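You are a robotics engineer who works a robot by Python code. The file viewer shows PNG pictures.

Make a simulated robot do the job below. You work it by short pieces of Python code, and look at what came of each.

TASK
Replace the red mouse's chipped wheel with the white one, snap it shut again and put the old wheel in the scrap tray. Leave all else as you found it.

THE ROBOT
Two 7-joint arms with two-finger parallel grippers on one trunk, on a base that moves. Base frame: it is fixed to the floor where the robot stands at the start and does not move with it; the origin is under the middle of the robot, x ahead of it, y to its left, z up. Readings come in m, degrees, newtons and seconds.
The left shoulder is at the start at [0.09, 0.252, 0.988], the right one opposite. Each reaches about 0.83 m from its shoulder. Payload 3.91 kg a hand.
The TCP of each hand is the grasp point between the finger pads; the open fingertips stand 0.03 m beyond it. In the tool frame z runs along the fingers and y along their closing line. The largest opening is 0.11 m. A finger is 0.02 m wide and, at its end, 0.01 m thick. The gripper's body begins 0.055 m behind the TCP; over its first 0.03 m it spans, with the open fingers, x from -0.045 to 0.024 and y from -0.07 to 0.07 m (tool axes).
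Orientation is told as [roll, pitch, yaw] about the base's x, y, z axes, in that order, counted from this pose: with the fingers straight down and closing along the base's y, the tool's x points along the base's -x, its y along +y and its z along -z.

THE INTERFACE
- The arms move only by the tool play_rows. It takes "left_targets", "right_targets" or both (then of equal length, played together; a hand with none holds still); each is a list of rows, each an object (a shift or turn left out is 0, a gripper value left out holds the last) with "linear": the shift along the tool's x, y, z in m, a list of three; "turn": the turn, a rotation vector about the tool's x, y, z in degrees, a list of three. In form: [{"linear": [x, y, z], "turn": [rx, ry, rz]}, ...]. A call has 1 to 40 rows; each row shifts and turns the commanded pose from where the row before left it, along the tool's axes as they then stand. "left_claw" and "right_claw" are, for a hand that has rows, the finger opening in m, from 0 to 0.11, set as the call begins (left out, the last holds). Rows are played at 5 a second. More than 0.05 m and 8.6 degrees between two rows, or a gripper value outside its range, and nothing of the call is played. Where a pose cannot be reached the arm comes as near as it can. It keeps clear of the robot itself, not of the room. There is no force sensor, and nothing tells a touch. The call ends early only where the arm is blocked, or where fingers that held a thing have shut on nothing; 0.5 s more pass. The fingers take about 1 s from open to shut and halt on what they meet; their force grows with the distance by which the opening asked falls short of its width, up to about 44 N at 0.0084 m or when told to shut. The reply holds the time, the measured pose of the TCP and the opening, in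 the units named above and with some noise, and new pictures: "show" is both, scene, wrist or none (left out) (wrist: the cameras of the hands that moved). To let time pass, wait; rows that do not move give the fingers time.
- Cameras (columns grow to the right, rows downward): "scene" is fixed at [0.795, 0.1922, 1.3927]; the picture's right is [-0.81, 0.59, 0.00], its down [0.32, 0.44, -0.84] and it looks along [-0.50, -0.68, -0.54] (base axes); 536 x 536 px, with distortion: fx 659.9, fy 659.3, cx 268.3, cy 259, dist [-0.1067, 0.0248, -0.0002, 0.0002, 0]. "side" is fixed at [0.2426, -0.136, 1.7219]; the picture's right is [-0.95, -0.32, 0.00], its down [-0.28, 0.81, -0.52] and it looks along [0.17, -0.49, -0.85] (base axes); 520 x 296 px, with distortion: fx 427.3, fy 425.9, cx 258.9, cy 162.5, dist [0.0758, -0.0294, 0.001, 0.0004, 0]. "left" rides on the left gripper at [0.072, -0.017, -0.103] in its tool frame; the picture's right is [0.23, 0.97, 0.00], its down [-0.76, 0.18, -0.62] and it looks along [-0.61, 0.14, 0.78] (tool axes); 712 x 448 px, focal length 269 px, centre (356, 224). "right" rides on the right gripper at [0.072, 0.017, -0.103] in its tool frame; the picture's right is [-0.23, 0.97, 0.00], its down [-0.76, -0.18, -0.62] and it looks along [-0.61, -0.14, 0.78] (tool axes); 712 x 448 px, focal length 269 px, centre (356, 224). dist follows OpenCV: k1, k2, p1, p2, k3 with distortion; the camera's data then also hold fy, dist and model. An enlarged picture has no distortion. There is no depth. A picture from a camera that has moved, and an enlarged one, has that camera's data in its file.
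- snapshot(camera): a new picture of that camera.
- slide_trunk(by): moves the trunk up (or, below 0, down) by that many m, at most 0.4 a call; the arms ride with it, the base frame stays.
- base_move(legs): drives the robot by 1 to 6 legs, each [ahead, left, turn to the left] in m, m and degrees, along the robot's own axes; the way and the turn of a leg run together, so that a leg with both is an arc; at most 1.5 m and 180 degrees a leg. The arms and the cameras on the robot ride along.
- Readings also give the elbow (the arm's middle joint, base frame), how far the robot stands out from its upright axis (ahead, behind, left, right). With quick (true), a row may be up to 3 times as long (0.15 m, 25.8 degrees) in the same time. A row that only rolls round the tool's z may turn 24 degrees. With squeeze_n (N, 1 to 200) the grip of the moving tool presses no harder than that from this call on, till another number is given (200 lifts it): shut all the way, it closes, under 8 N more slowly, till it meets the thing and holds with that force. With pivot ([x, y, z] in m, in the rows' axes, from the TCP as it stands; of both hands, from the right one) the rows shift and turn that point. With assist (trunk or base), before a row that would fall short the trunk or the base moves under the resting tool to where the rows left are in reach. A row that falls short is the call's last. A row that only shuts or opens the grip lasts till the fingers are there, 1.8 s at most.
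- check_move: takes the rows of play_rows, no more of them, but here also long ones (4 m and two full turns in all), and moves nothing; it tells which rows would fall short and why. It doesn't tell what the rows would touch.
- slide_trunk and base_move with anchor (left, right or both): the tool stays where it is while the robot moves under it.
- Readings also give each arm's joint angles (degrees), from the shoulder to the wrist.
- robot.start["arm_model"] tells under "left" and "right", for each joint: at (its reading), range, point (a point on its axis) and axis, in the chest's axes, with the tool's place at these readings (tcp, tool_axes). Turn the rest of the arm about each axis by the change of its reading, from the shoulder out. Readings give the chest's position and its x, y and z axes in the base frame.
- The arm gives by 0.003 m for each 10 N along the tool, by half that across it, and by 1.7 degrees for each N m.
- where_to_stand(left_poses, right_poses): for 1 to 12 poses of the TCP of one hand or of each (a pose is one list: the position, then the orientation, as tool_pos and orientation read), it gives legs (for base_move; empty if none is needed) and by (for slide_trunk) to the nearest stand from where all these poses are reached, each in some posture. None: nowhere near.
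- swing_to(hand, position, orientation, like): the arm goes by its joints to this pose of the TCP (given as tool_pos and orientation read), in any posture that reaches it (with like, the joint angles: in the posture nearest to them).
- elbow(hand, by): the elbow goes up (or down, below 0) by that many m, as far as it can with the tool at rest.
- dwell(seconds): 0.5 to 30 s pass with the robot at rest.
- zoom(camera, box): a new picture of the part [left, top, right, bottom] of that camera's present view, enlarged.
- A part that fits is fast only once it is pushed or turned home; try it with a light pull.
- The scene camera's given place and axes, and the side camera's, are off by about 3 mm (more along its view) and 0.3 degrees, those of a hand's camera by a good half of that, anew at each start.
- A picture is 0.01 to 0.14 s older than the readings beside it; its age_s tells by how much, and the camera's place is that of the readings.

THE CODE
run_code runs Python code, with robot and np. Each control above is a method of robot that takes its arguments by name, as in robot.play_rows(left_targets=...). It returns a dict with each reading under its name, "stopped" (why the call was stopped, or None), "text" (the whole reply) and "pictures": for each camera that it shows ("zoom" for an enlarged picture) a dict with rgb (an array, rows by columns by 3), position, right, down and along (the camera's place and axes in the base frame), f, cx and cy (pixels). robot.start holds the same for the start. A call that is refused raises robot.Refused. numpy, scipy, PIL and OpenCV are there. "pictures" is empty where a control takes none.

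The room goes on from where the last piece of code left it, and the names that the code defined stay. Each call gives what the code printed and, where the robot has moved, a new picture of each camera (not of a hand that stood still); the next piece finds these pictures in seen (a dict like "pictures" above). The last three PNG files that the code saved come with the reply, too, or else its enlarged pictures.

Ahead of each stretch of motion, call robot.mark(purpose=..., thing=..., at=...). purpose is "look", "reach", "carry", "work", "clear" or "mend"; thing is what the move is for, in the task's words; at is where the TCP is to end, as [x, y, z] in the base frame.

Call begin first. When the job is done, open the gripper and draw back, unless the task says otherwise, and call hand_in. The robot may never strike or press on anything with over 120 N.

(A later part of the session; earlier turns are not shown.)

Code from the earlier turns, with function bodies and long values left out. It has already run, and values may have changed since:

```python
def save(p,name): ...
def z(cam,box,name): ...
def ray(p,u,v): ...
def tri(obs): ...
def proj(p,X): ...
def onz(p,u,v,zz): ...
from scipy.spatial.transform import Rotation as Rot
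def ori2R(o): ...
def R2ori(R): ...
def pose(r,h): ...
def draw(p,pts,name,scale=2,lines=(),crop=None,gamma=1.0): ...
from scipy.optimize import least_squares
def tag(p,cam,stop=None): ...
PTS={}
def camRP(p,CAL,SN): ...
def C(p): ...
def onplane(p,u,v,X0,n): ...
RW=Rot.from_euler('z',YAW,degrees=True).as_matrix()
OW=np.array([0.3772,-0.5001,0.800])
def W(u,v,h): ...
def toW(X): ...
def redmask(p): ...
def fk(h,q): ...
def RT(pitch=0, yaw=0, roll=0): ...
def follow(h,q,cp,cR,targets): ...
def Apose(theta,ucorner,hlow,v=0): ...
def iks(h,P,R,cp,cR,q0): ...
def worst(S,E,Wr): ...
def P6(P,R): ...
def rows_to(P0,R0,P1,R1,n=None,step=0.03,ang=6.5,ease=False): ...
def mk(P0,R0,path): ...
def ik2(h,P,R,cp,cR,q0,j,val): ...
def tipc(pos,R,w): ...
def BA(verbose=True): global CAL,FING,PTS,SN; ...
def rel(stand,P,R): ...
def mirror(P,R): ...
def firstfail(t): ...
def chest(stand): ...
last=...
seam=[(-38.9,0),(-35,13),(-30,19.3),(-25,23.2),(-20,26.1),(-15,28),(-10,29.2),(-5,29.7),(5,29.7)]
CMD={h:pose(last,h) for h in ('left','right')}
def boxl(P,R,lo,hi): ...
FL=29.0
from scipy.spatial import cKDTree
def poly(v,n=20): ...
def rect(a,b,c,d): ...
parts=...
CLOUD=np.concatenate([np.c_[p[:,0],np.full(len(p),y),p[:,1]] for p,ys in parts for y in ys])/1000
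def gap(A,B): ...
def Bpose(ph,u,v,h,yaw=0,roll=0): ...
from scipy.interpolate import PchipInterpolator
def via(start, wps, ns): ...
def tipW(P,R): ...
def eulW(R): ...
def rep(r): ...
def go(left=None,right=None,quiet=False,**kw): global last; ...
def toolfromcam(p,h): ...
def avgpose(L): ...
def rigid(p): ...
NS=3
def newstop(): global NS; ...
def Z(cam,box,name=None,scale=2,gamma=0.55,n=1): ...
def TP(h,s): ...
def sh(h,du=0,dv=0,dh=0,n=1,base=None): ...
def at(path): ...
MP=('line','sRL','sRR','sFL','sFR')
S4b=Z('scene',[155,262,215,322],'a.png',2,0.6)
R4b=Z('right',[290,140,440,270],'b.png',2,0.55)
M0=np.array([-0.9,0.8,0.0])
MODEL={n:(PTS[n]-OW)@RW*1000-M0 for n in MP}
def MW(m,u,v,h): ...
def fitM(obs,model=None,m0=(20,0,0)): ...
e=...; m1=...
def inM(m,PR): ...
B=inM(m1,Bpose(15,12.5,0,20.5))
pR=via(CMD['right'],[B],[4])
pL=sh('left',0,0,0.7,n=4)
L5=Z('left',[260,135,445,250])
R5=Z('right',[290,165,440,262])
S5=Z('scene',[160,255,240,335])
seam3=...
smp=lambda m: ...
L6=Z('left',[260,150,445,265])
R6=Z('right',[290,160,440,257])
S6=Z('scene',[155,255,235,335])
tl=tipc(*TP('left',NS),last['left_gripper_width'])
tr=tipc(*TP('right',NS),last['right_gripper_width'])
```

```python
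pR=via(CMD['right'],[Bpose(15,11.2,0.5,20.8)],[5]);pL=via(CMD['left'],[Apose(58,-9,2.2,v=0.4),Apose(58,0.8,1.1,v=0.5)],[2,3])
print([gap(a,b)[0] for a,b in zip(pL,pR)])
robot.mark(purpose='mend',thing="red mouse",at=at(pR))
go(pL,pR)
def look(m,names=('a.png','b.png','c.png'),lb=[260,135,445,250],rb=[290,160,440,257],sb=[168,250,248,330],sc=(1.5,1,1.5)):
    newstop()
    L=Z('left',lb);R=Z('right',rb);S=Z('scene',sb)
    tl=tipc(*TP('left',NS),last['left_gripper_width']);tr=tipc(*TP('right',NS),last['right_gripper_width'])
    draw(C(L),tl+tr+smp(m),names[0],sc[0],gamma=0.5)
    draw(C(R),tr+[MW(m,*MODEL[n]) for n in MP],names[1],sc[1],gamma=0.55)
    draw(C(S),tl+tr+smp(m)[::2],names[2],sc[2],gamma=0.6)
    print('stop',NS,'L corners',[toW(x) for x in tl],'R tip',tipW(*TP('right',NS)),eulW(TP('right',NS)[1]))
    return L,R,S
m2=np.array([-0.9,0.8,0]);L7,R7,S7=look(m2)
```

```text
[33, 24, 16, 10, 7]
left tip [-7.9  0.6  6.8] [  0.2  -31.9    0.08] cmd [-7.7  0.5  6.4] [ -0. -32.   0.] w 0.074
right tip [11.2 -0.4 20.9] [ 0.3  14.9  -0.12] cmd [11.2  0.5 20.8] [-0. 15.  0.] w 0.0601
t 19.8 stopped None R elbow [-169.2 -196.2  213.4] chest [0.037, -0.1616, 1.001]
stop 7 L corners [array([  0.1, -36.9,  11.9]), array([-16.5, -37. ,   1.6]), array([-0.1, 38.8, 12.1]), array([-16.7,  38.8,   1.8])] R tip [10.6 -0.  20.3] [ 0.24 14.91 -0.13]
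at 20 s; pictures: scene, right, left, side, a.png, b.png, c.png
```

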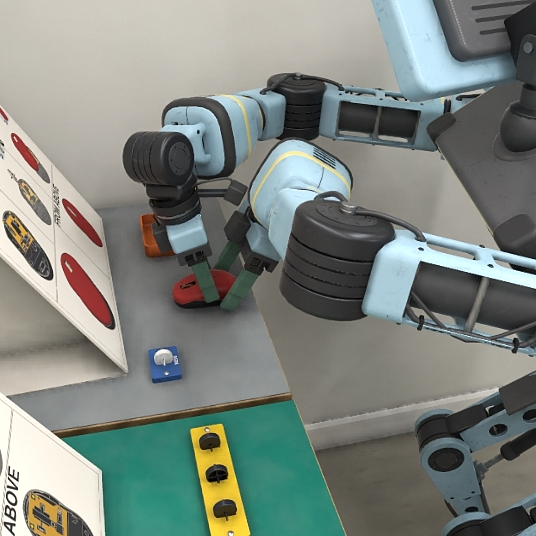

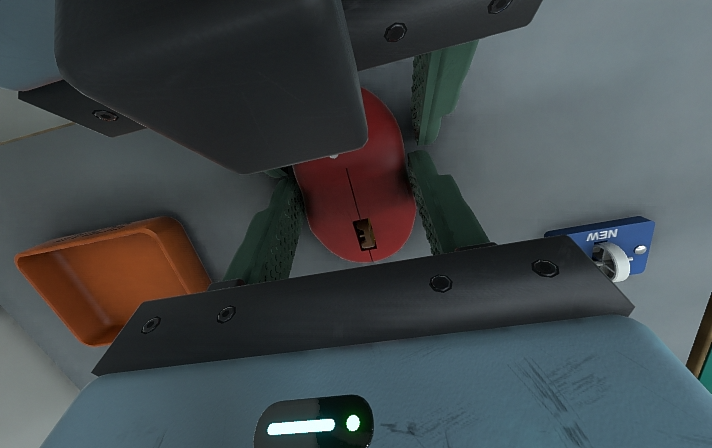

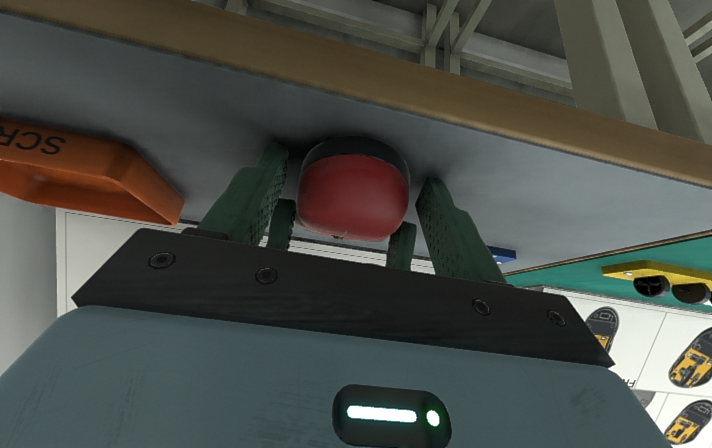

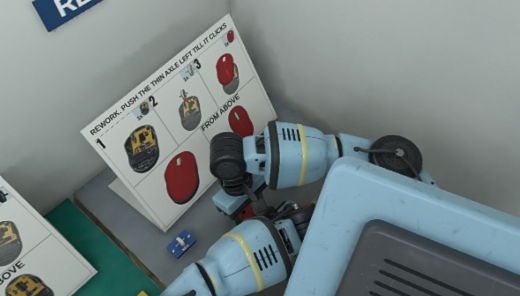

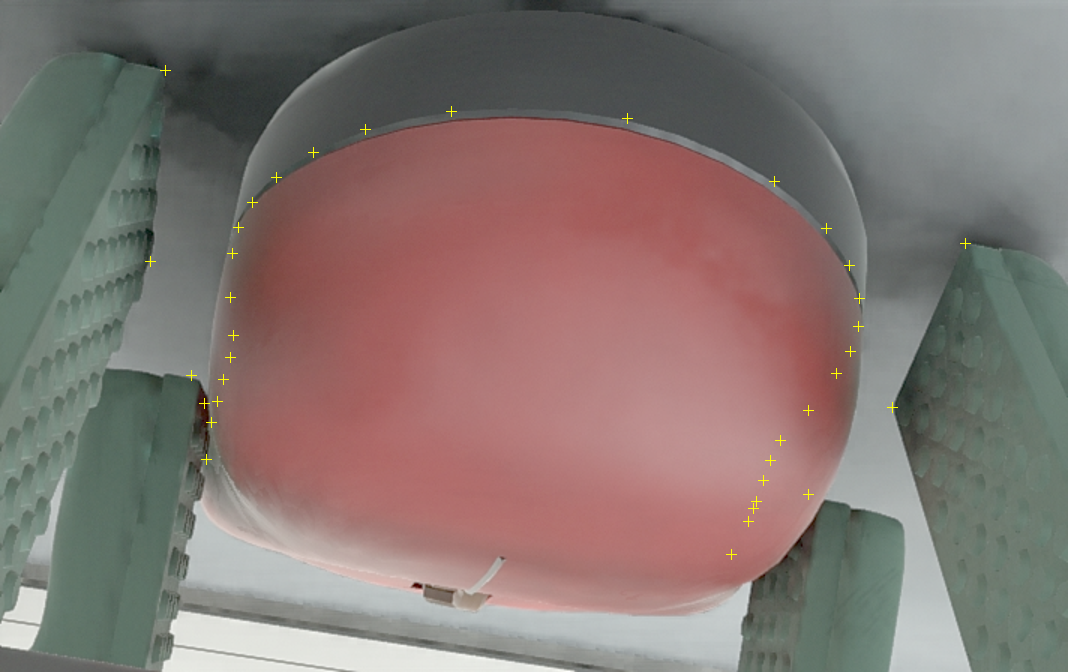

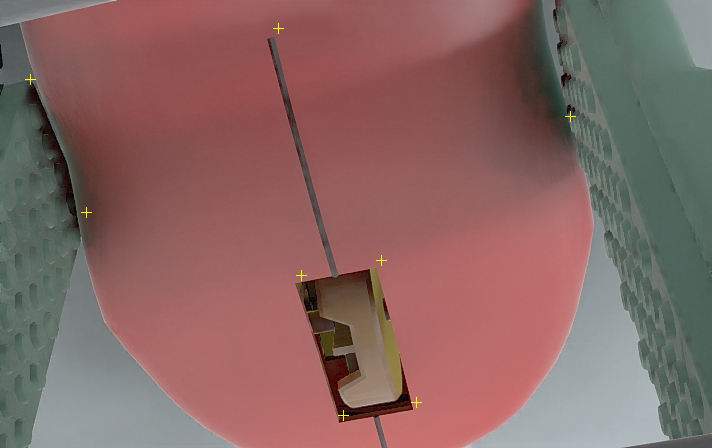

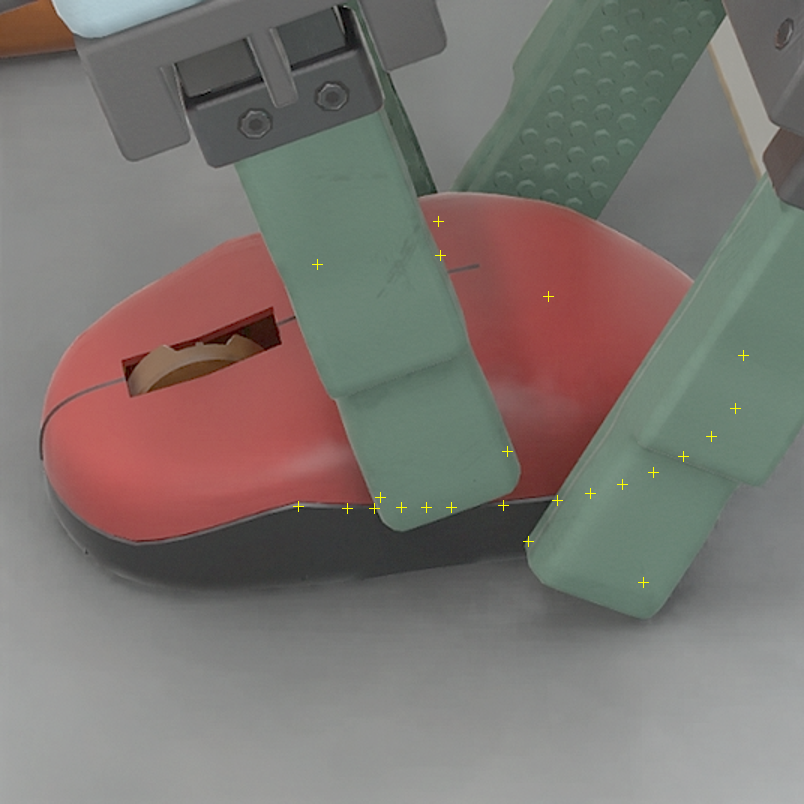

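```python
pL=sh('left',1.0,-0.3,-1.3)
robot.mark(purpose='reach',thing="red mouse's base",at=at(pL))
go(pL,None,left_claw=0.066)
go(sh('left',n=2),None,left_claw=0.0535)
L8,R8,S8=look(m2)
```

```text
left tip [-7.4  0.2  6.7] [  0.1  -32.     0.08] cmd [-6.7  0.2  5.1] [ -0. -32.   0.] w 0.066
right tip [11.  -0.3 20.9] [ 0.2  15.   -0.22] cmd [11.2  0.5 20.8] [-0. 15.  0.] w 0.0601
t 20.4 stopped None R elbow [-169.2 -196.2  213.4] chest [0.0367, -0.1614, 1.001]
left tip [-7.3  0.2  6.7] [  0.1  -32.     0.08] cmd [-6.7  0.2  5.1] [ -0. -32.   0.] w 0.0593
right tip [11.  -0.4 20.8] [ 0.2  15.   -0.12] cmd [11.2  0.5 20.8] [-0. 15.  0.] w 0.0601
t 21.2 stopped None R elbow [-169.2 -196.2  213.4] chest [0.0368, -0.1614, 1.001]
stop 8 L corners [array([  0.6, -29.9,  11.9]), array([-16. , -29.9,   1.6]), array([ 0.4, 31.1, 12. ]), array([-16.2,  31.1,   1.6])] R tip [10.5 -0.  20.3] [ 0.15 14.97 -0.14]
at 21 s; pictures: scene, left, side, a.png, b.png, c.png
```

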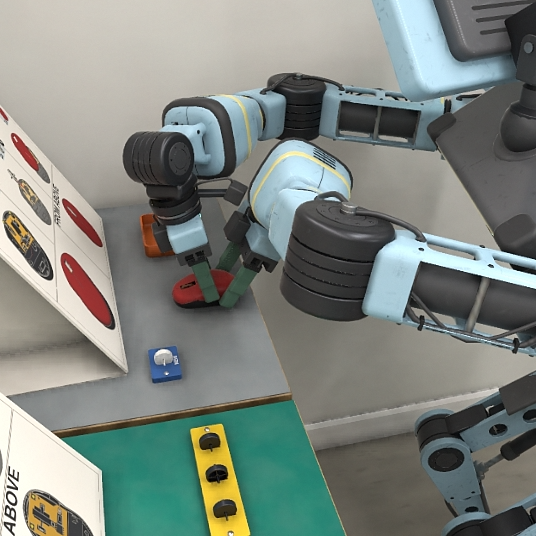

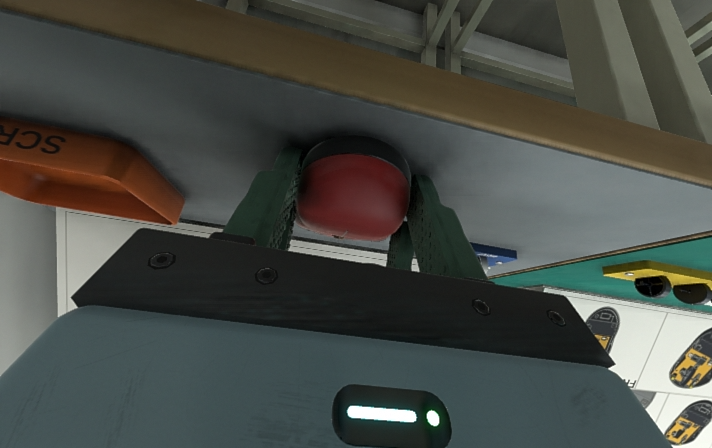

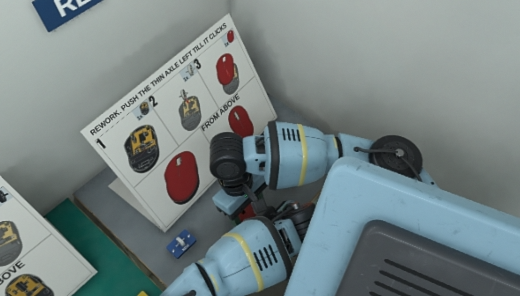

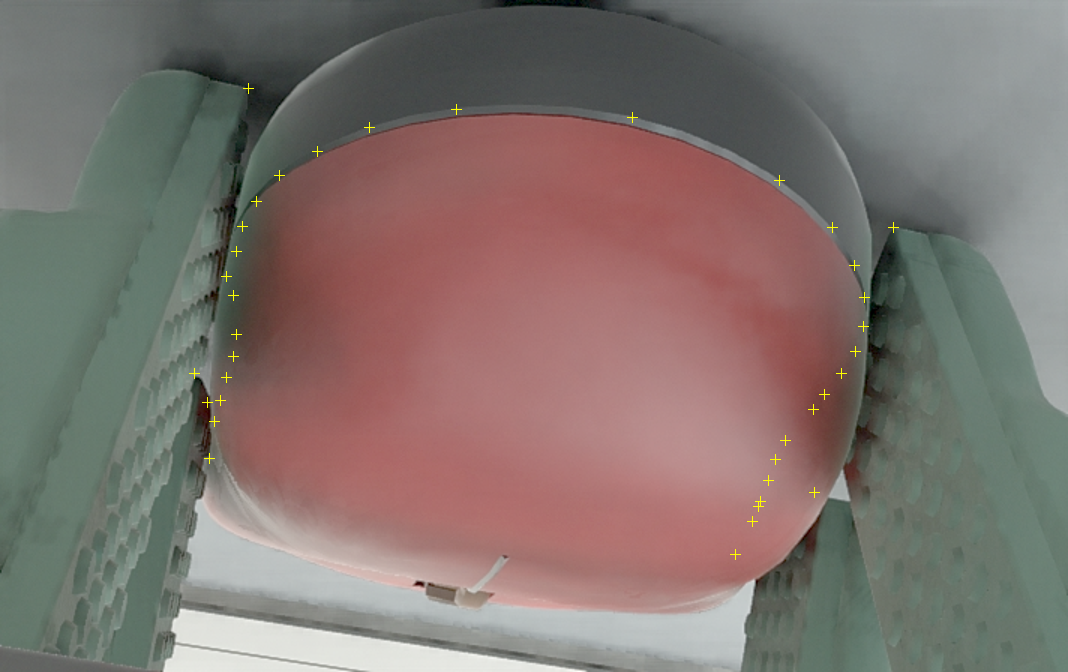

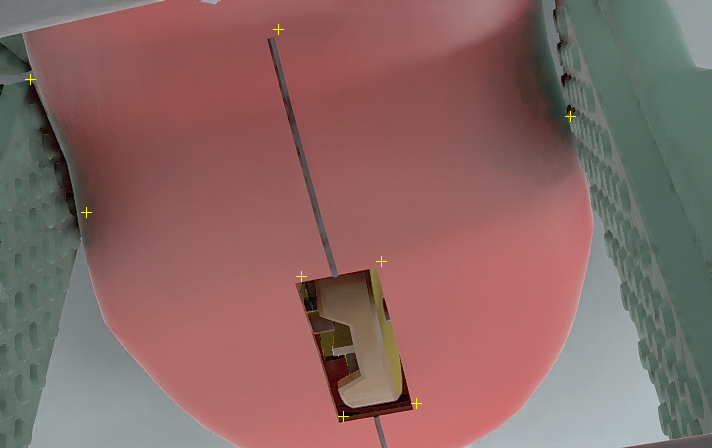

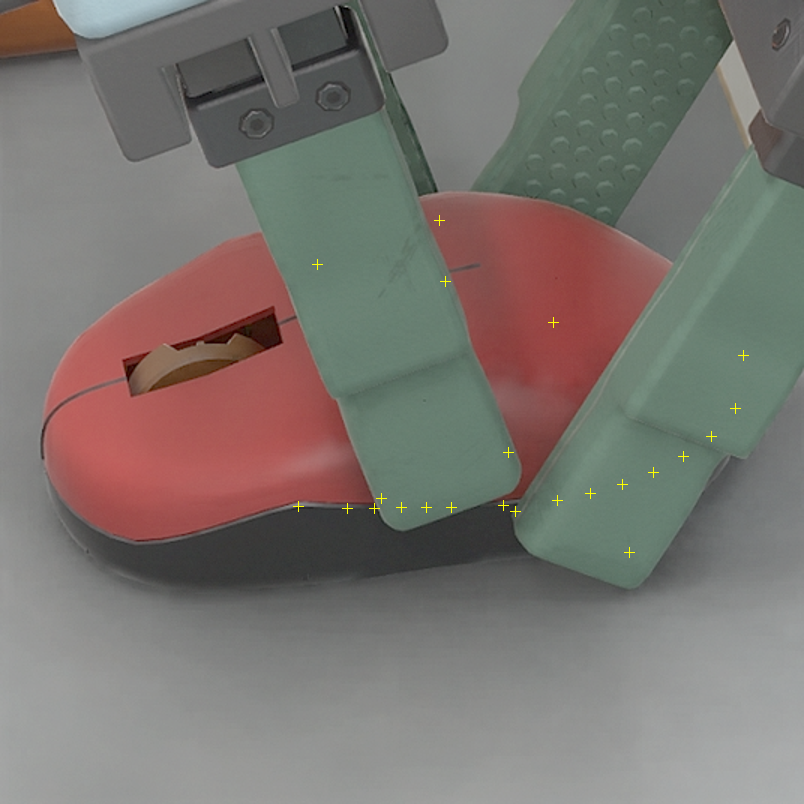

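```python
SHELL_ON=CMD['right']
pR=sh('right',0,0,10,n=5)
robot.mark(purpose='work',thing="red mouse's shell",at=at(pR))
go(None,pR)
L9,R9,S9=look(m2)
```

```text
left tip [-7.4  1.5 10.2] [ -0.2  -32.6    0.18] cmd [-6.7  0.2  5.1] [ -0. -32.   0.] w 0.0593
right tip [ 9.9  0.9 27. ] [-0.1  15.1   0.08] cmd [11.2  0.5 30.8] [-0. 15.  0.] w 0.0597
t 22.5 stopped None R elbow [-171.  -196.4  221. ] chest [0.037, -0.162, 0.9995]
stop 9 L corners [array([  1.5, -29.6,  14.7]), array([-15. , -29.7,   4.2]), array([ 1.4, 31.4, 14.6]), array([-15.1,  31.4,   4.1])] R tip [ 9.7  0.8 26.3] [-1.100e-01  1.503e+01 -1.000e-02]
at 23 s; pictures: scene, right, left, side, a.png, b.png, c.png
```

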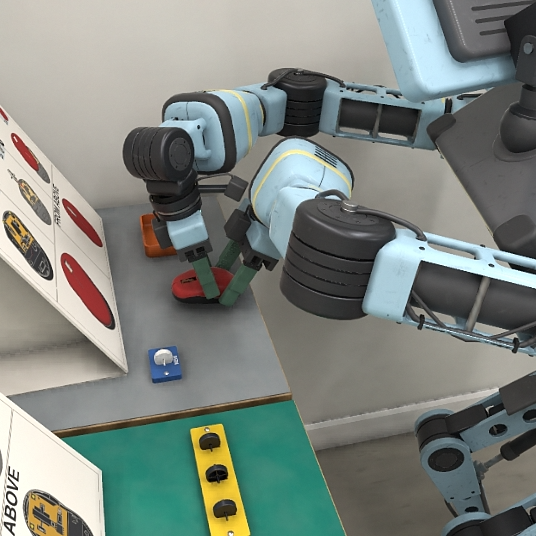

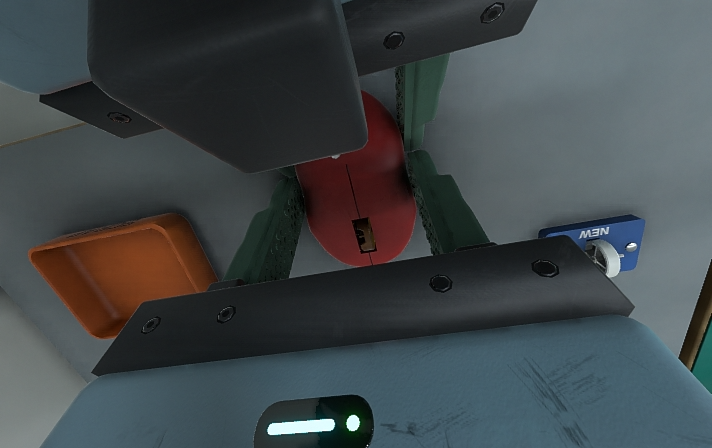

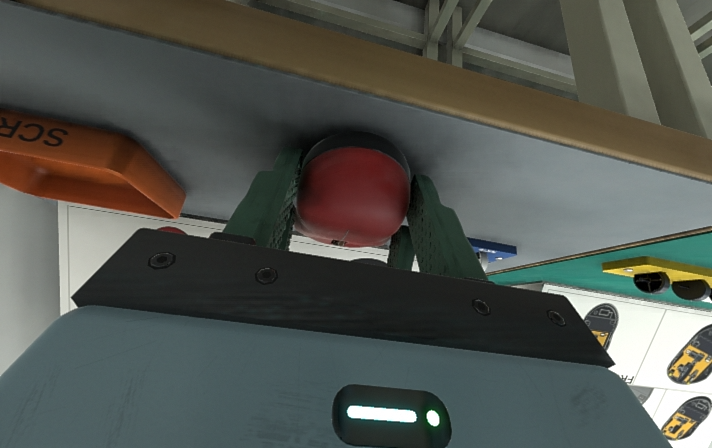

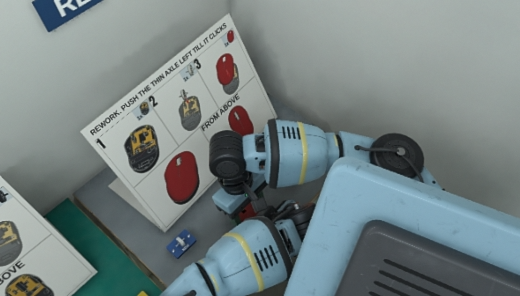

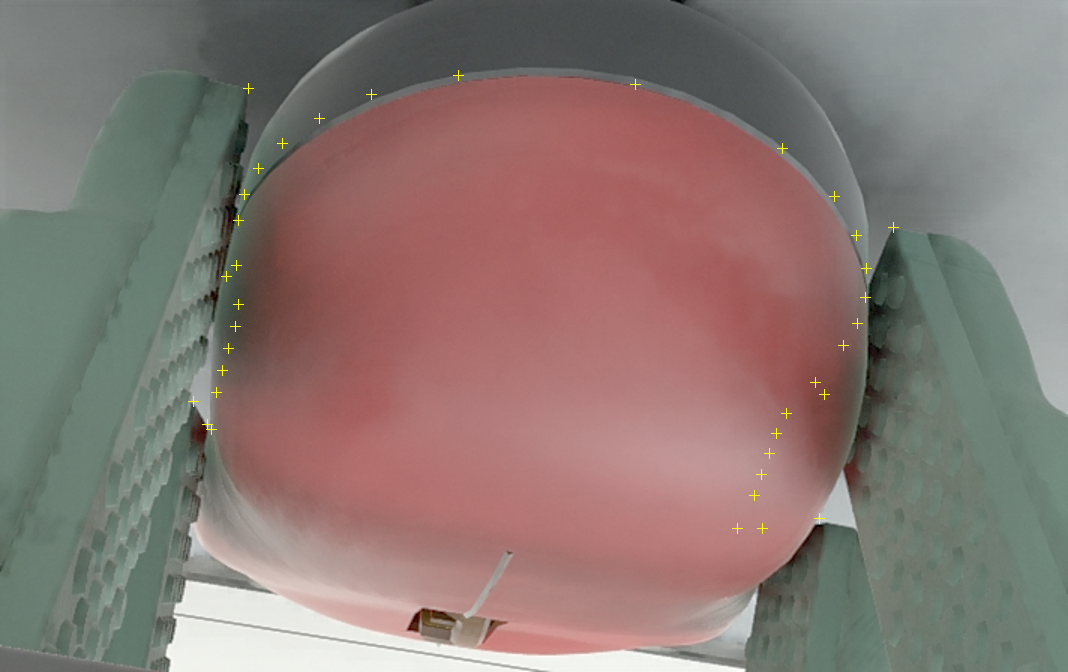

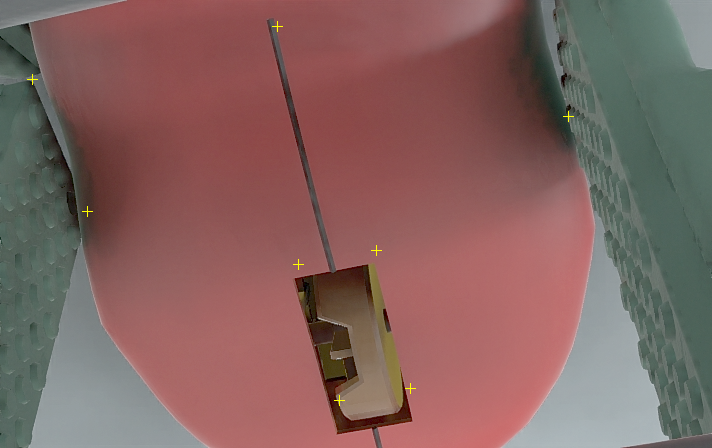

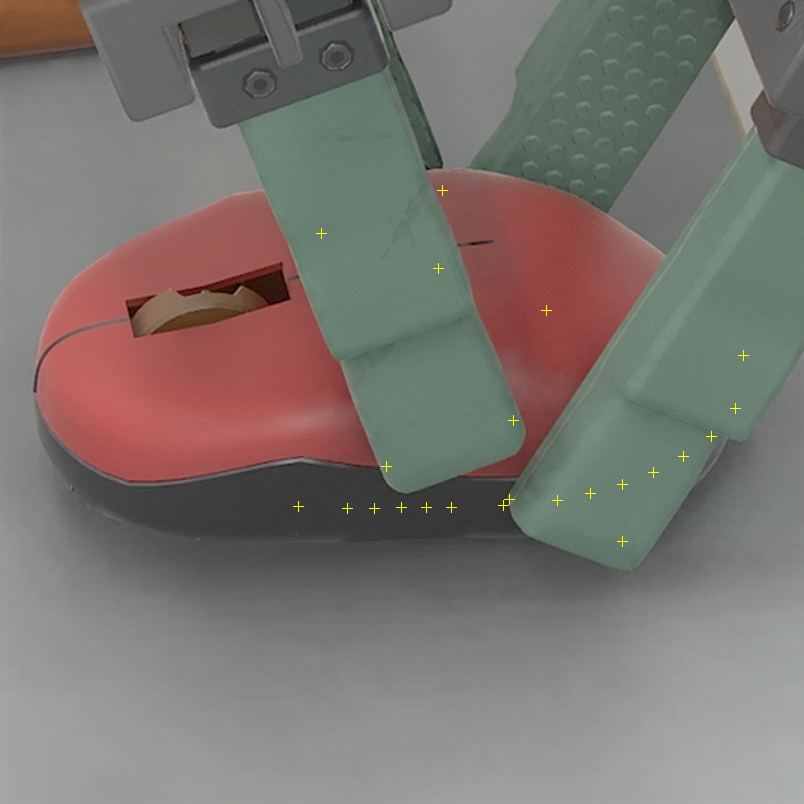

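```python
A_REST=CMD['left']
pR=sh('right',0,0,1.5,n=3);pL=sh('left',0,0,-4.5,n=3)
robot.mark(purpose='work',thing="red mouse's shell",at=at(pR))
go(pL,pR)
L9,R9,S9=look(m2)
```

```text
left tip [-6.9  1.5 10.3] [ -0.2  -33.     0.38] cmd [-6.7  0.2  0.6] [ -0. -32.   0.] w 0.0592
right tip [10.3  0.8 27.4] [-0.2  15.2   0.08] cmd [11.2  0.5 32.3] [-0. 15.  0.] w 0.0597
t 23.2 stopped None R elbow [-170.2 -195.4  219.5] chest [0.0365, -0.1615, 0.9988]
stop 10 L corners [array([  1.6, -29.7,  15.3]), array([-14.9, -29.9,   4.6]), array([ 1.3, 31.2, 15.1]), array([-15.1,  31.1,   4.4])] R tip [10.1  0.7 26.8] [-2.000e-01  1.511e+01  1.000e-02]
at 23 s; pictures: scene, side, a.png, b.png, c.png
```

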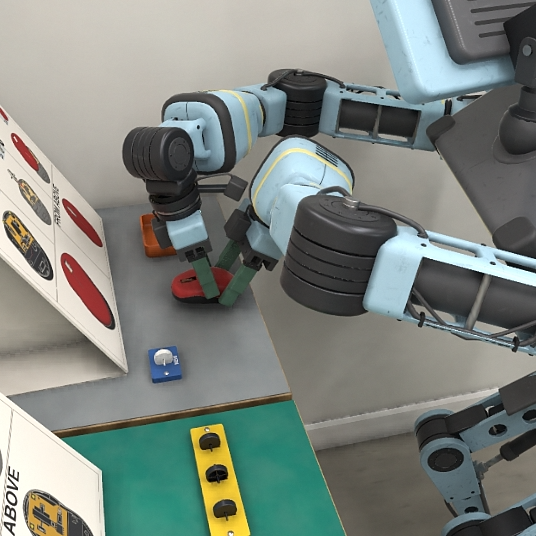

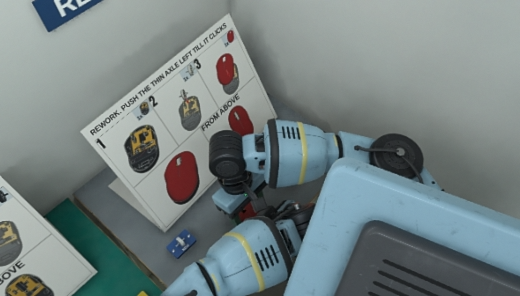

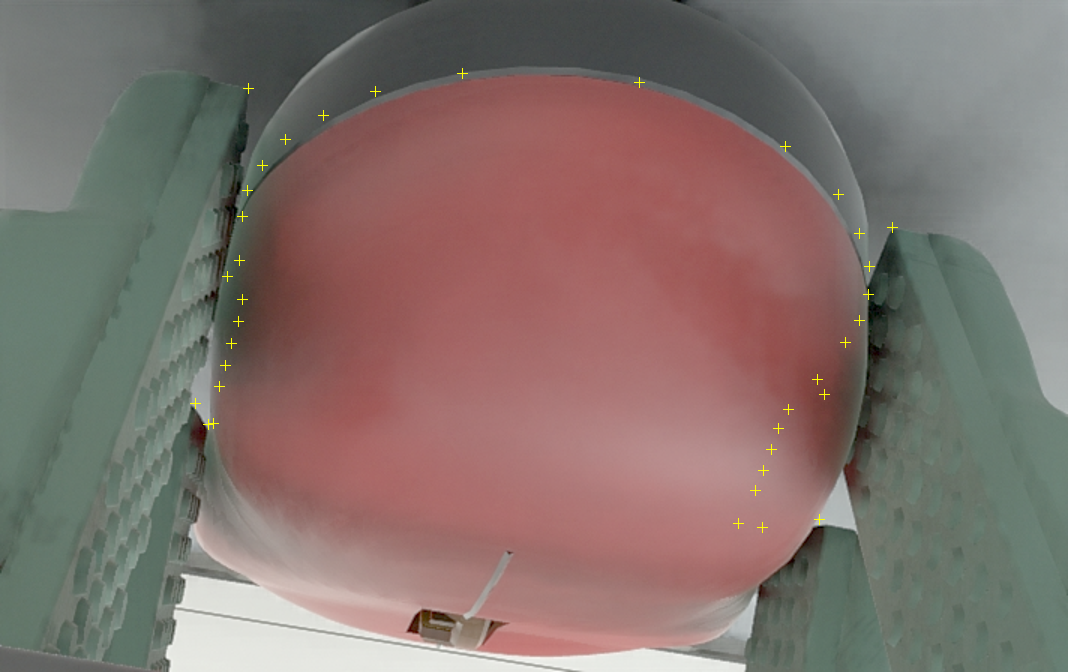

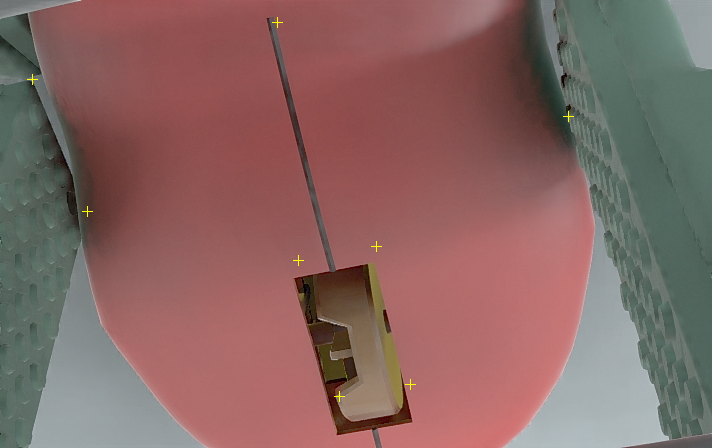

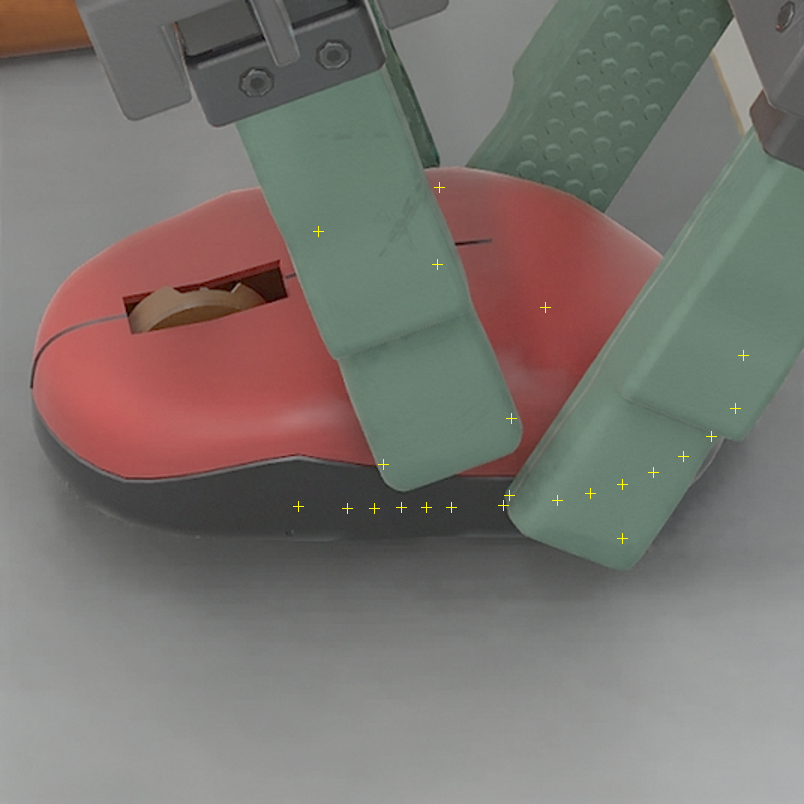

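```python
pR=sh('right',0,0,-3.5,n=3);pL=sh('left',0,0,8.0,n=3)
robot.mark(purpose='mend',thing="red mouse's base",at=at(pL))
go(pL,pR)
go(sh('left',-6,0,3,n=2),None,left_claw=0.074) if False else go(sh('left'),None,left_claw=0.074)
L9,R9,S9=look(m2,sc=(1,2,2))
```

```text
left tip [-7.   0.9  9.5] [ -0.   -32.4    0.28] cmd [-6.7  0.2  8.6] [ -0. -32.   0.] w 0.0592
right tip [11.   0.6 27.7] [-0.   15.1   0.08] cmd [11.2  0.5 28.8] [-0. 15.  0.] w 0.0597
t 24.1 stopped None R elbow [-166.8 -195.6  218.9] chest [0.037, -0.1618, 0.9987]
left tip [-6.5  0.3  7.9] [  0.1  -31.8    0.18] cmd [-6.7  0.2  8.6] [ -0. -32.   0.] w 0.0742
right tip [11.6  1.5 29.5] [-0.   15.1   0.08] cmd [11.2  0.5 28.8] [-0. 15.  0.] w 0.0597
t 24.7 stopped None R elbow [-171.9 -193.2  220.9] chest [0.0369, -0.1618, 0.9987]
stop 11 L corners [array([  2. , -37.5,  12.7]), array([-14.7, -37.5,   2.4]), array([ 1.6, 38.5, 12.9]), array([-15. ,  38.4,   2.5])] R tip [11.4  0.7 29.9] [3.000e-02 1.501e+01 1.000e-02]
at 25 s; pictures: scene, left, side, a.png, b.png, c.png
```

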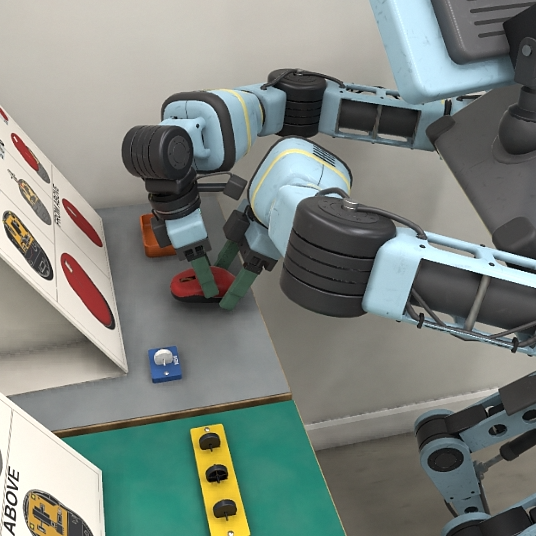

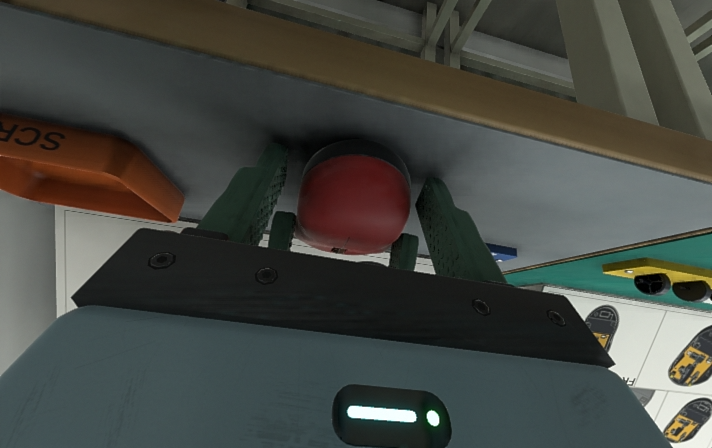

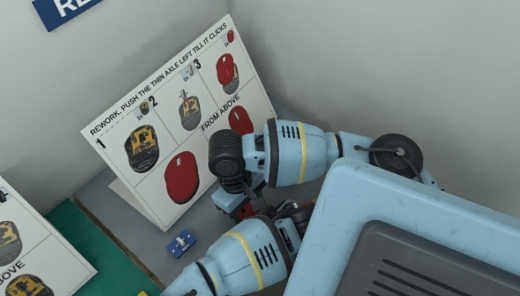

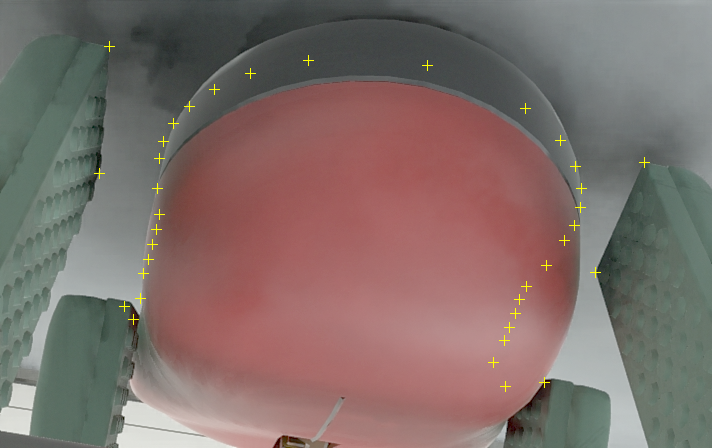

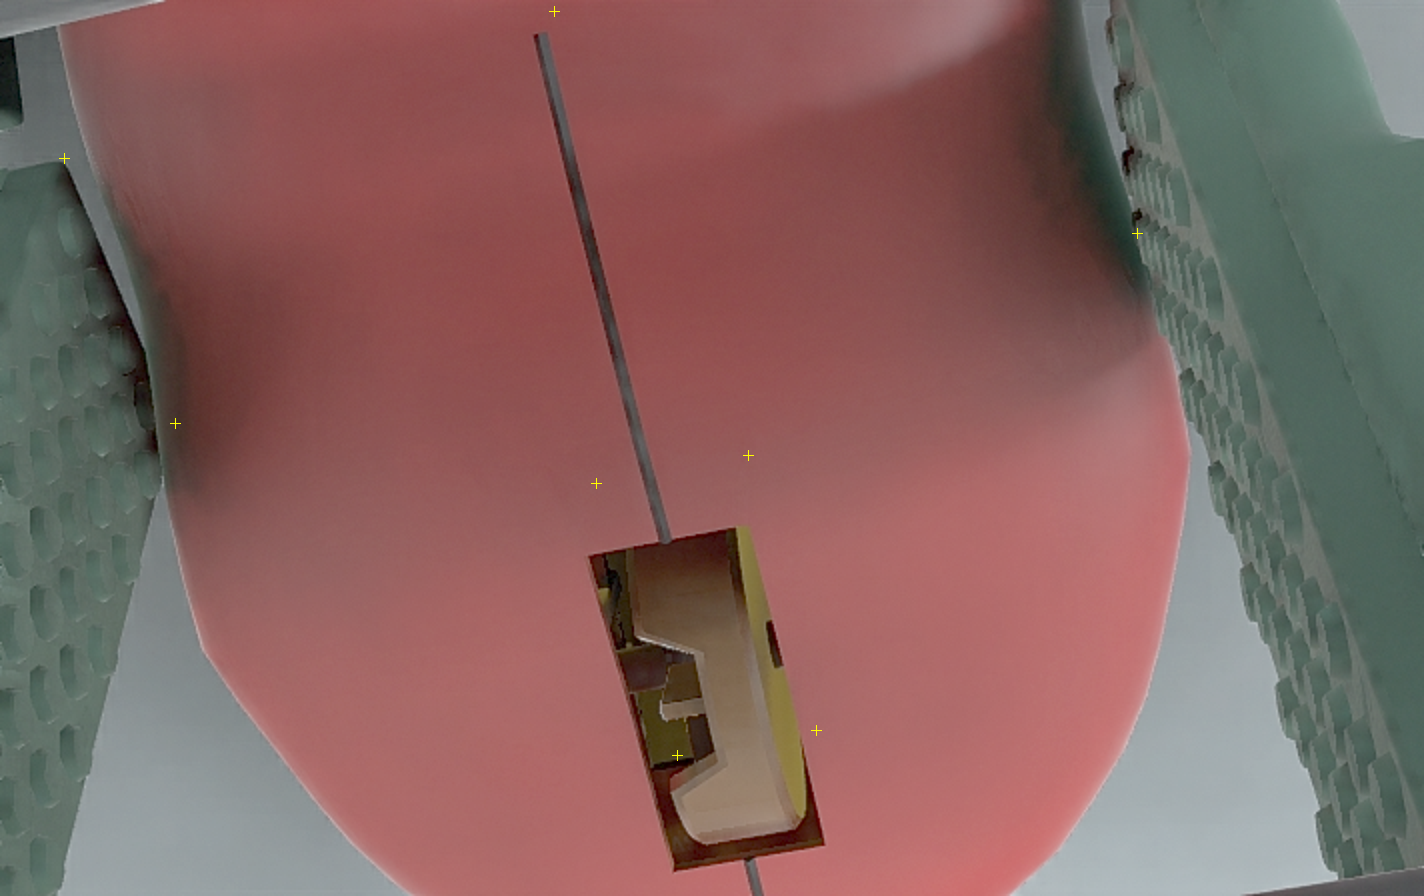

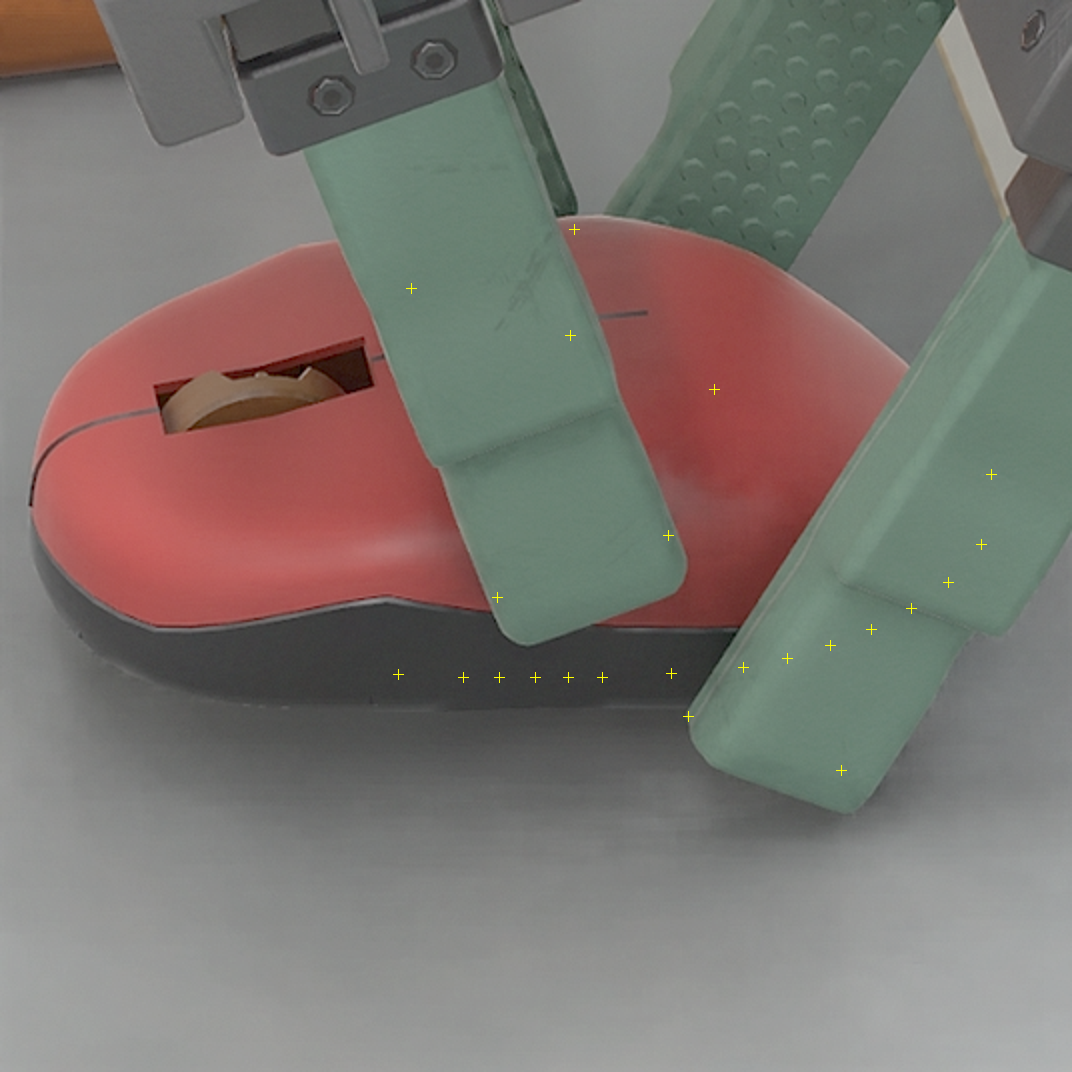

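```python
def T6(x): return W(*x[:3]),RW@Rot.from_euler('xyz',x[3:],degrees=True).as_matrix()
def X6(T): return np.r_[(T[0]-OW)@RW*1000,Rot.from_matrix(RW.T@T[1]).as_euler('xyz',degrees=True)].round(2)
def ap(T,p): return T[0]+np.array(p,float)@T[1].T/1000
def inv(T): return -T[1].T@T[0],T[1].T
def mul(A,B): return A[0]+A[1]@B[0],A[1]@B[1]
def loc(T,X): return ((np.array(X)-T[0])@T[1]*1000).round(2)
def fit6(obs,model,x0,prior=None):
    def f(x):
        r=[(proj(C(p),ap(T6(x),model[n]))-[u,v]) for n,p,u,v in obs]
        if prior is not None: r.append((x-np.array(x0))/prior)
        return np.concatenate(r)
    s=least_squares(f,np.array(x0,float));return s.x,s.fun.round(1)
x,e=fit6([('line',S9,324,156.5),('sRL',S9,186.7,193),('sRR',S9,181.5,168.5),('sFL',S9,82,217.5),('sFR',S9,76.7,193),
('line',R9,270.3,17),('sRL',R9,374.3,263),('sRR',R9,293.7,278),('sFL',R9,413,422),('sFR',R9,337,436),('line',L9,343,397)],MODEL,[0,0,6,0,-7,0]);print(x.round(2),e)
TMnow=T6(x)
Tgoal=T6([-0.9,0.8,20,0,0,0])
Bgoal=mul(Tgoal,mul(inv(TMnow),TP('right',NS)));print(tipW(*Bgoal),eulW(Bgoal[1]))
print('B corners in mouse',[loc(TMnow,c) for c in tipc(*TP('right',NS),.0597)])
def flip(T,a=180): return T[0],T[1]@Rot.from_euler('z',a,degrees=True).as_matrix()
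def Atip(th,u,v,h,roll=0):
    R=RT(-(90-th));return flip((W(u,v,h)-R[:,2]*FL/1000,R),roll)
# mouse cloud
us=np.array([-38.9,-35,-30,-25,-20,-15,-10,-5,10,22,33,45,55,62,67,69.5]);hw=np.array([0,13,19.3,23.2,26.1,28,29.2,29.8,29.8,30.6,31.4,29.3,25.6,20,11,0]);ht=np.array([15,22,26,29,31,33,34,35,35,32,29,28,23,20,17,13])
MC=np.array([(u,np.interp(u,us,hw)*np.sign(np.cos(a))*abs(np.cos(a))**.4,np.interp(u,us,ht)/2*(1+np.sign(np.sin(a))*abs(np.sin(a))**.4)) for u in np.arange(-38.9,70,2) for a in np.linspace(0,6.28,80)])
def cloud(w):
    ys=[-w/2-14,-w/2-7,-w/2,w/2,w/2+7,w/2+14]
    ps=[(parts[0][0],ys),(parts[1][0],ys)]+parts[2:6]+[(parts[6][0],np.linspace(-35,35,11)),(parts[7][0],[-15,0,15])]
    return np.concatenate([np.c_[p[:,0],np.full(len(p),y),p[:,1]] for p,yy in ps for y in yy])
kn=np.array([[0,58,-6.7,0.2,8.6,0],[4,52,-52,6,30,6],[7,48,-66,22,46,55],[11,42,-66,30,46,135],[14,31,-52,18,38,176],[17,18,-30,3,26,180],[21,8,11.7,0.8,17.4,180]])
f=PchipInterpolator(np.r_[-1,kn[:,0],22],np.vstack([kn[:1,1:],kn[:,1:],kn[-1:,1:]]))
pL=[Atip(*f(t)) for t in range(1,22)]
pR=via(CMD['right'],[Bgoal],[6]);pR+=[pR[-1]]*15
GB=mul(inv(TP('right',NS)),TMnow)
rws=mk(*CMD['left'],pL)
for a,b,rw in zip(pL,pR,rws):
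    ca=ap(a,cloud(76));cb=ap(b,cloud(60));cm=ap(mul(b,GB),MC);w=(ca-OW)@RW*1000
    dt=np.hypot(np.maximum(-56-w[:,0],0),np.maximum(w[:,2],0)).min()
    print(tipW(*a),'B %.0f mouse %.0f table %.0f'%(cKDTree(cb).query(ca)[0].min()*1000,cKDTree(cm).query(ca)[0].min()*1000,dt),np.round(rw['turn'],1))
print(robot.check_move(left_targets=rws,right_targets=mk(*CMD['right'],pR))['text'])
```

```text
[ 4.01  0.89  6.32 -0.02 -8.31  0.11] [-2.5 -0.1 -0.9 -0.3 -1.8 -0.9 -1.8 -1.2 -2.1 -1.8  3.  -2.1  1.  -0.9
  0.6 -1.4 -0.6 -0.7  0.6 -1.9 -4.9  0.3]
[ 9.8  0.6 42.2] [ 0.04 23.32 -0.1 ]
B corners in mouse [array([ 19.52, -30.94,  18.1 ]), array([  1.56, -30.91,  25.85]), array([19.64, 30.47, 18.14]), array([ 1.68, 30.51, 25.89])]
[-12.6   0.7  10.9] B 13 mouse 8 table 5 [-0.  -0.7  0.4]
[-26.1   1.9  16.6] B 22 mouse 11 table 10 [-0.  -1.6  1.2]
[-41.3   3.8  23.7] B 33 mouse 16 table 16 [-0.1 -2.   1.9]
[-52.   6.  30.] B 42 mouse 22 table 22 [-0.1 -1.7  2.5]
[-58.5  10.5  36.5] B 43 mouse 28 table 30 [-0.3 -1.3 10. ]
[-63.8  17.1  43. ] B 42 mouse 30 table 38 [-0.6 -1.2 19. ]
[-66.  22.  46.] B 41 mouse 30 table 41 [-1. -1. 20.]
[-66.   24.9  46. ] B 40 mouse 28 table 41 [-1.2 -0.6 19.5]
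[-66.   27.5  46. ] B 41 mouse 27 table 41 [-1.3 -0.1 21.4]
[-66.   29.3  46. ] B 46 mouse 26 table 39 [-1.4  0.4 20.9]
[-66.  30.  46.] B 54 mouse 25 table 38 [-1.5  1.1 18.2]
[-63.6  27.9  44.6] B 52 mouse 23 table 34 [-1.7  2.4 17.2]
[-58.2  23.1  41.5] B 49 mouse 19 table 28 [-1.3  3.7 15.6]
[-52.  18.  38.] B 46 mouse 15 table 27 [-0.6  4.1  8.1]
[-45.7  12.4  34.1] B 41 mouse 13 table 24 [-0.2  4.4  2.1]
[-38.2   6.4  29.7] B 36 mouse 13 table 20 [-0.1  4.7  1.4]
[-30.   3.  26.] B 29 mouse 12 table 16 [-0.   3.9  0.5]
[-18.7   2.1  23.1] B 21 mouse 9 table 13 [-0.   3.4 -0. ]
[-4.9  1.4 20.3] B 16 mouse 8 table 10 [-0.   3.2  0. ]
[ 6.8  1.  18.2] B 14 mouse 8 table 8 [ 0.   2.4 -0. ]
[11.7  0.8 17.4] B 12 mouse 8 table 7 [ 0.  1. -0.]
left hand would fall short: row 16, 17, 18, 19, 20 (row 16: the arm would meet the robot's body; short by 0.011 m and 5.0 degrees; another posture of the arm reaches the last pose; with assist the robot looks for a place from which the rows are in reach)
at 25 s; pictures: scene, side
```

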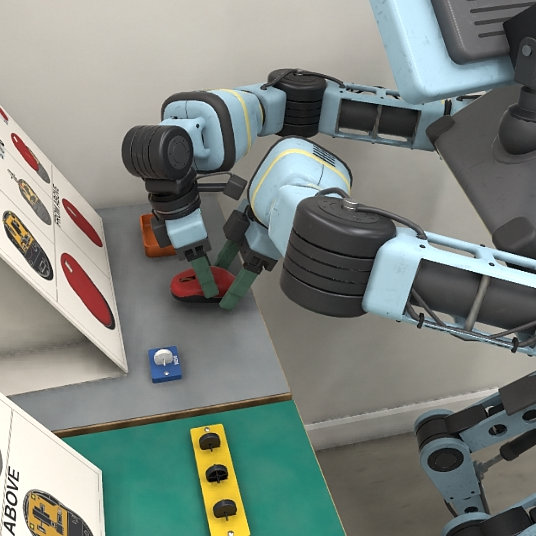

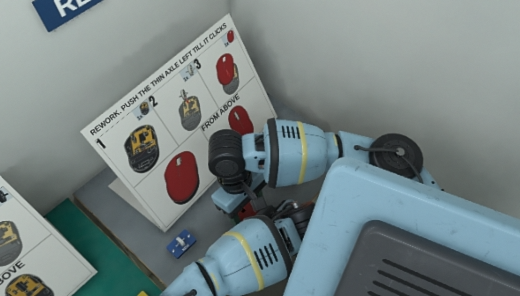

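```python
mu,mv,mh=8,28,25
Tgoal=T6([mu,mv,mh,0,0,0])
Bgoal=mul(Tgoal,inv(GB));print(tipW(*Bgoal),eulW(Bgoal[1]))
kn=np.array([[0,58,-6.7,0.2,8.6,0],[3,53,-44,6,27,5],[6,48,-54,22,46,58],[10,40,-54,34,48,140],[13,29,-40,33,41,177],[16,16,mu-16,mv+1,mh+5,180],[19,8,mu+12.6,mv,mh-2.6,180]])
f=PchipInterpolator(np.r_[-1,kn[:,0],20],np.vstack([kn[:1,1:],kn[:,1:],kn[-1:,1:]]))
pL=[Atip(*f(t)) for t in range(1,20)]
Bmid=mul(T6([7,4,15,0,-6,0]),inv(GB))
pR=via(CMD['right'],[Bmid,Bgoal],[3,6]);pR+=[pR[-1]]*10
rws=mk(*CMD['left'],pL)
for a,b,rw in zip(pL,pR,rws):
    ca=ap(a,cloud(76));cb=ap(b,cloud(60));cm=ap(mul(b,GB),MC);w=(ca-OW)@RW*1000
    dt=np.hypot(np.maximum(-56-w[:,0],0),np.maximum(w[:,2],0)).min()
    print(tipW(*a),'B %.0f mouse %.0f table %.0f'%(cKDTree(cb).query(ca)[0].min()*1000,cKDTree(cm).query(ca)[0].min()*1000,dt),np.round(rw['turn'],1))
print(robot.check_move(left_targets=rws,right_targets=mk(*CMD['right'],pR))['text'])
print(robot.check_move(left_targets=mk(*CMD['left'],pL+sh('left',0,-40,0,n=8,base=pL[-1])))['text'])
```

```text
[18.7 27.8 47.2] [ 0.04 23.32 -0.1 ]
[-15.2   1.1  12. ] B 16 mouse 9 table 6 [-0.  -0.9  0.6]
[-32.    3.2  19.5] B 29 mouse 14 table 13 [-0.1 -2.   1.7]
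[-44.   6.  27.] B 39 mouse 21 table 18 [-0.1 -2.   2.6]
[-48.9  10.5  34.5] B 38 mouse 22 table 23 [-0.3 -1.6 10.9]
[-52.6  16.8  42. ] B 36 mouse 22 table 30 [-0.7 -1.5 20.6]
[-54.  22.  46.] B 36 mouse 23 table 33 [-1.3 -1.2 21.5]
[-54.   26.1  46.9] B 38 mouse 23 table 32 [-1.7 -0.7 20.6]
[-54.   29.9  47.5] B 42 mouse 23 table 32 [-1.8 -0.  22.2]
[-54.   32.9  47.9] B 43 mouse 23 table 31 [-1.9  0.7 21.3]
[-54.  34.  48.] B 45 mouse 24 table 29 [-1.8  1.6 17.8]
[-51.8  33.9  46.8] B 47 mouse 24 table 27 [-1.7  2.7 15.9]
[-46.5  33.5  44.1] B 46 mouse 22 table 28 [-1.1  3.7 14. ]
[-40.  33.  41.] B 43 mouse 19 table 30 [-0.5  4.   7. ]
[-31.1  31.8  37.5] B 36 mouse 14 table 27 [-0.2  4.4  1.6]
[-19.3  30.2  33.5] B 26 mouse 11 table 24 [-0.1  4.6  1. ]
[-8. 29. 30.] B 19 mouse 9 table 20 [-0.   4.   0.4]
[ 3.9 28.5 26.7] B 15 mouse 8 table 17 [-0.   3.5  0. ]
[15.4 28.1 23.7] B 13 mouse 8 table 14 [0.  3.1 0. ]
[20.6 28.  22.4] B 12 mouse 8 table 12 [ 0.   1.3 -0. ]
left hand would fall short: row 12 (row 12: the arm would meet the robot's body; short by 0.006 m and 14.0 degrees; another posture of the arm reaches the last pose; with assist the robot looks for a place from which the rows are in reach)
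left hand would fall short: row 12 (row 12: the arm would meet the robot's body; short by 0.006 m and 14.0 degrees; another posture of the arm reaches the last pose; with assist the robot looks for a place from which the rows are in reach)
at 25 s; pictures: scene, side
```

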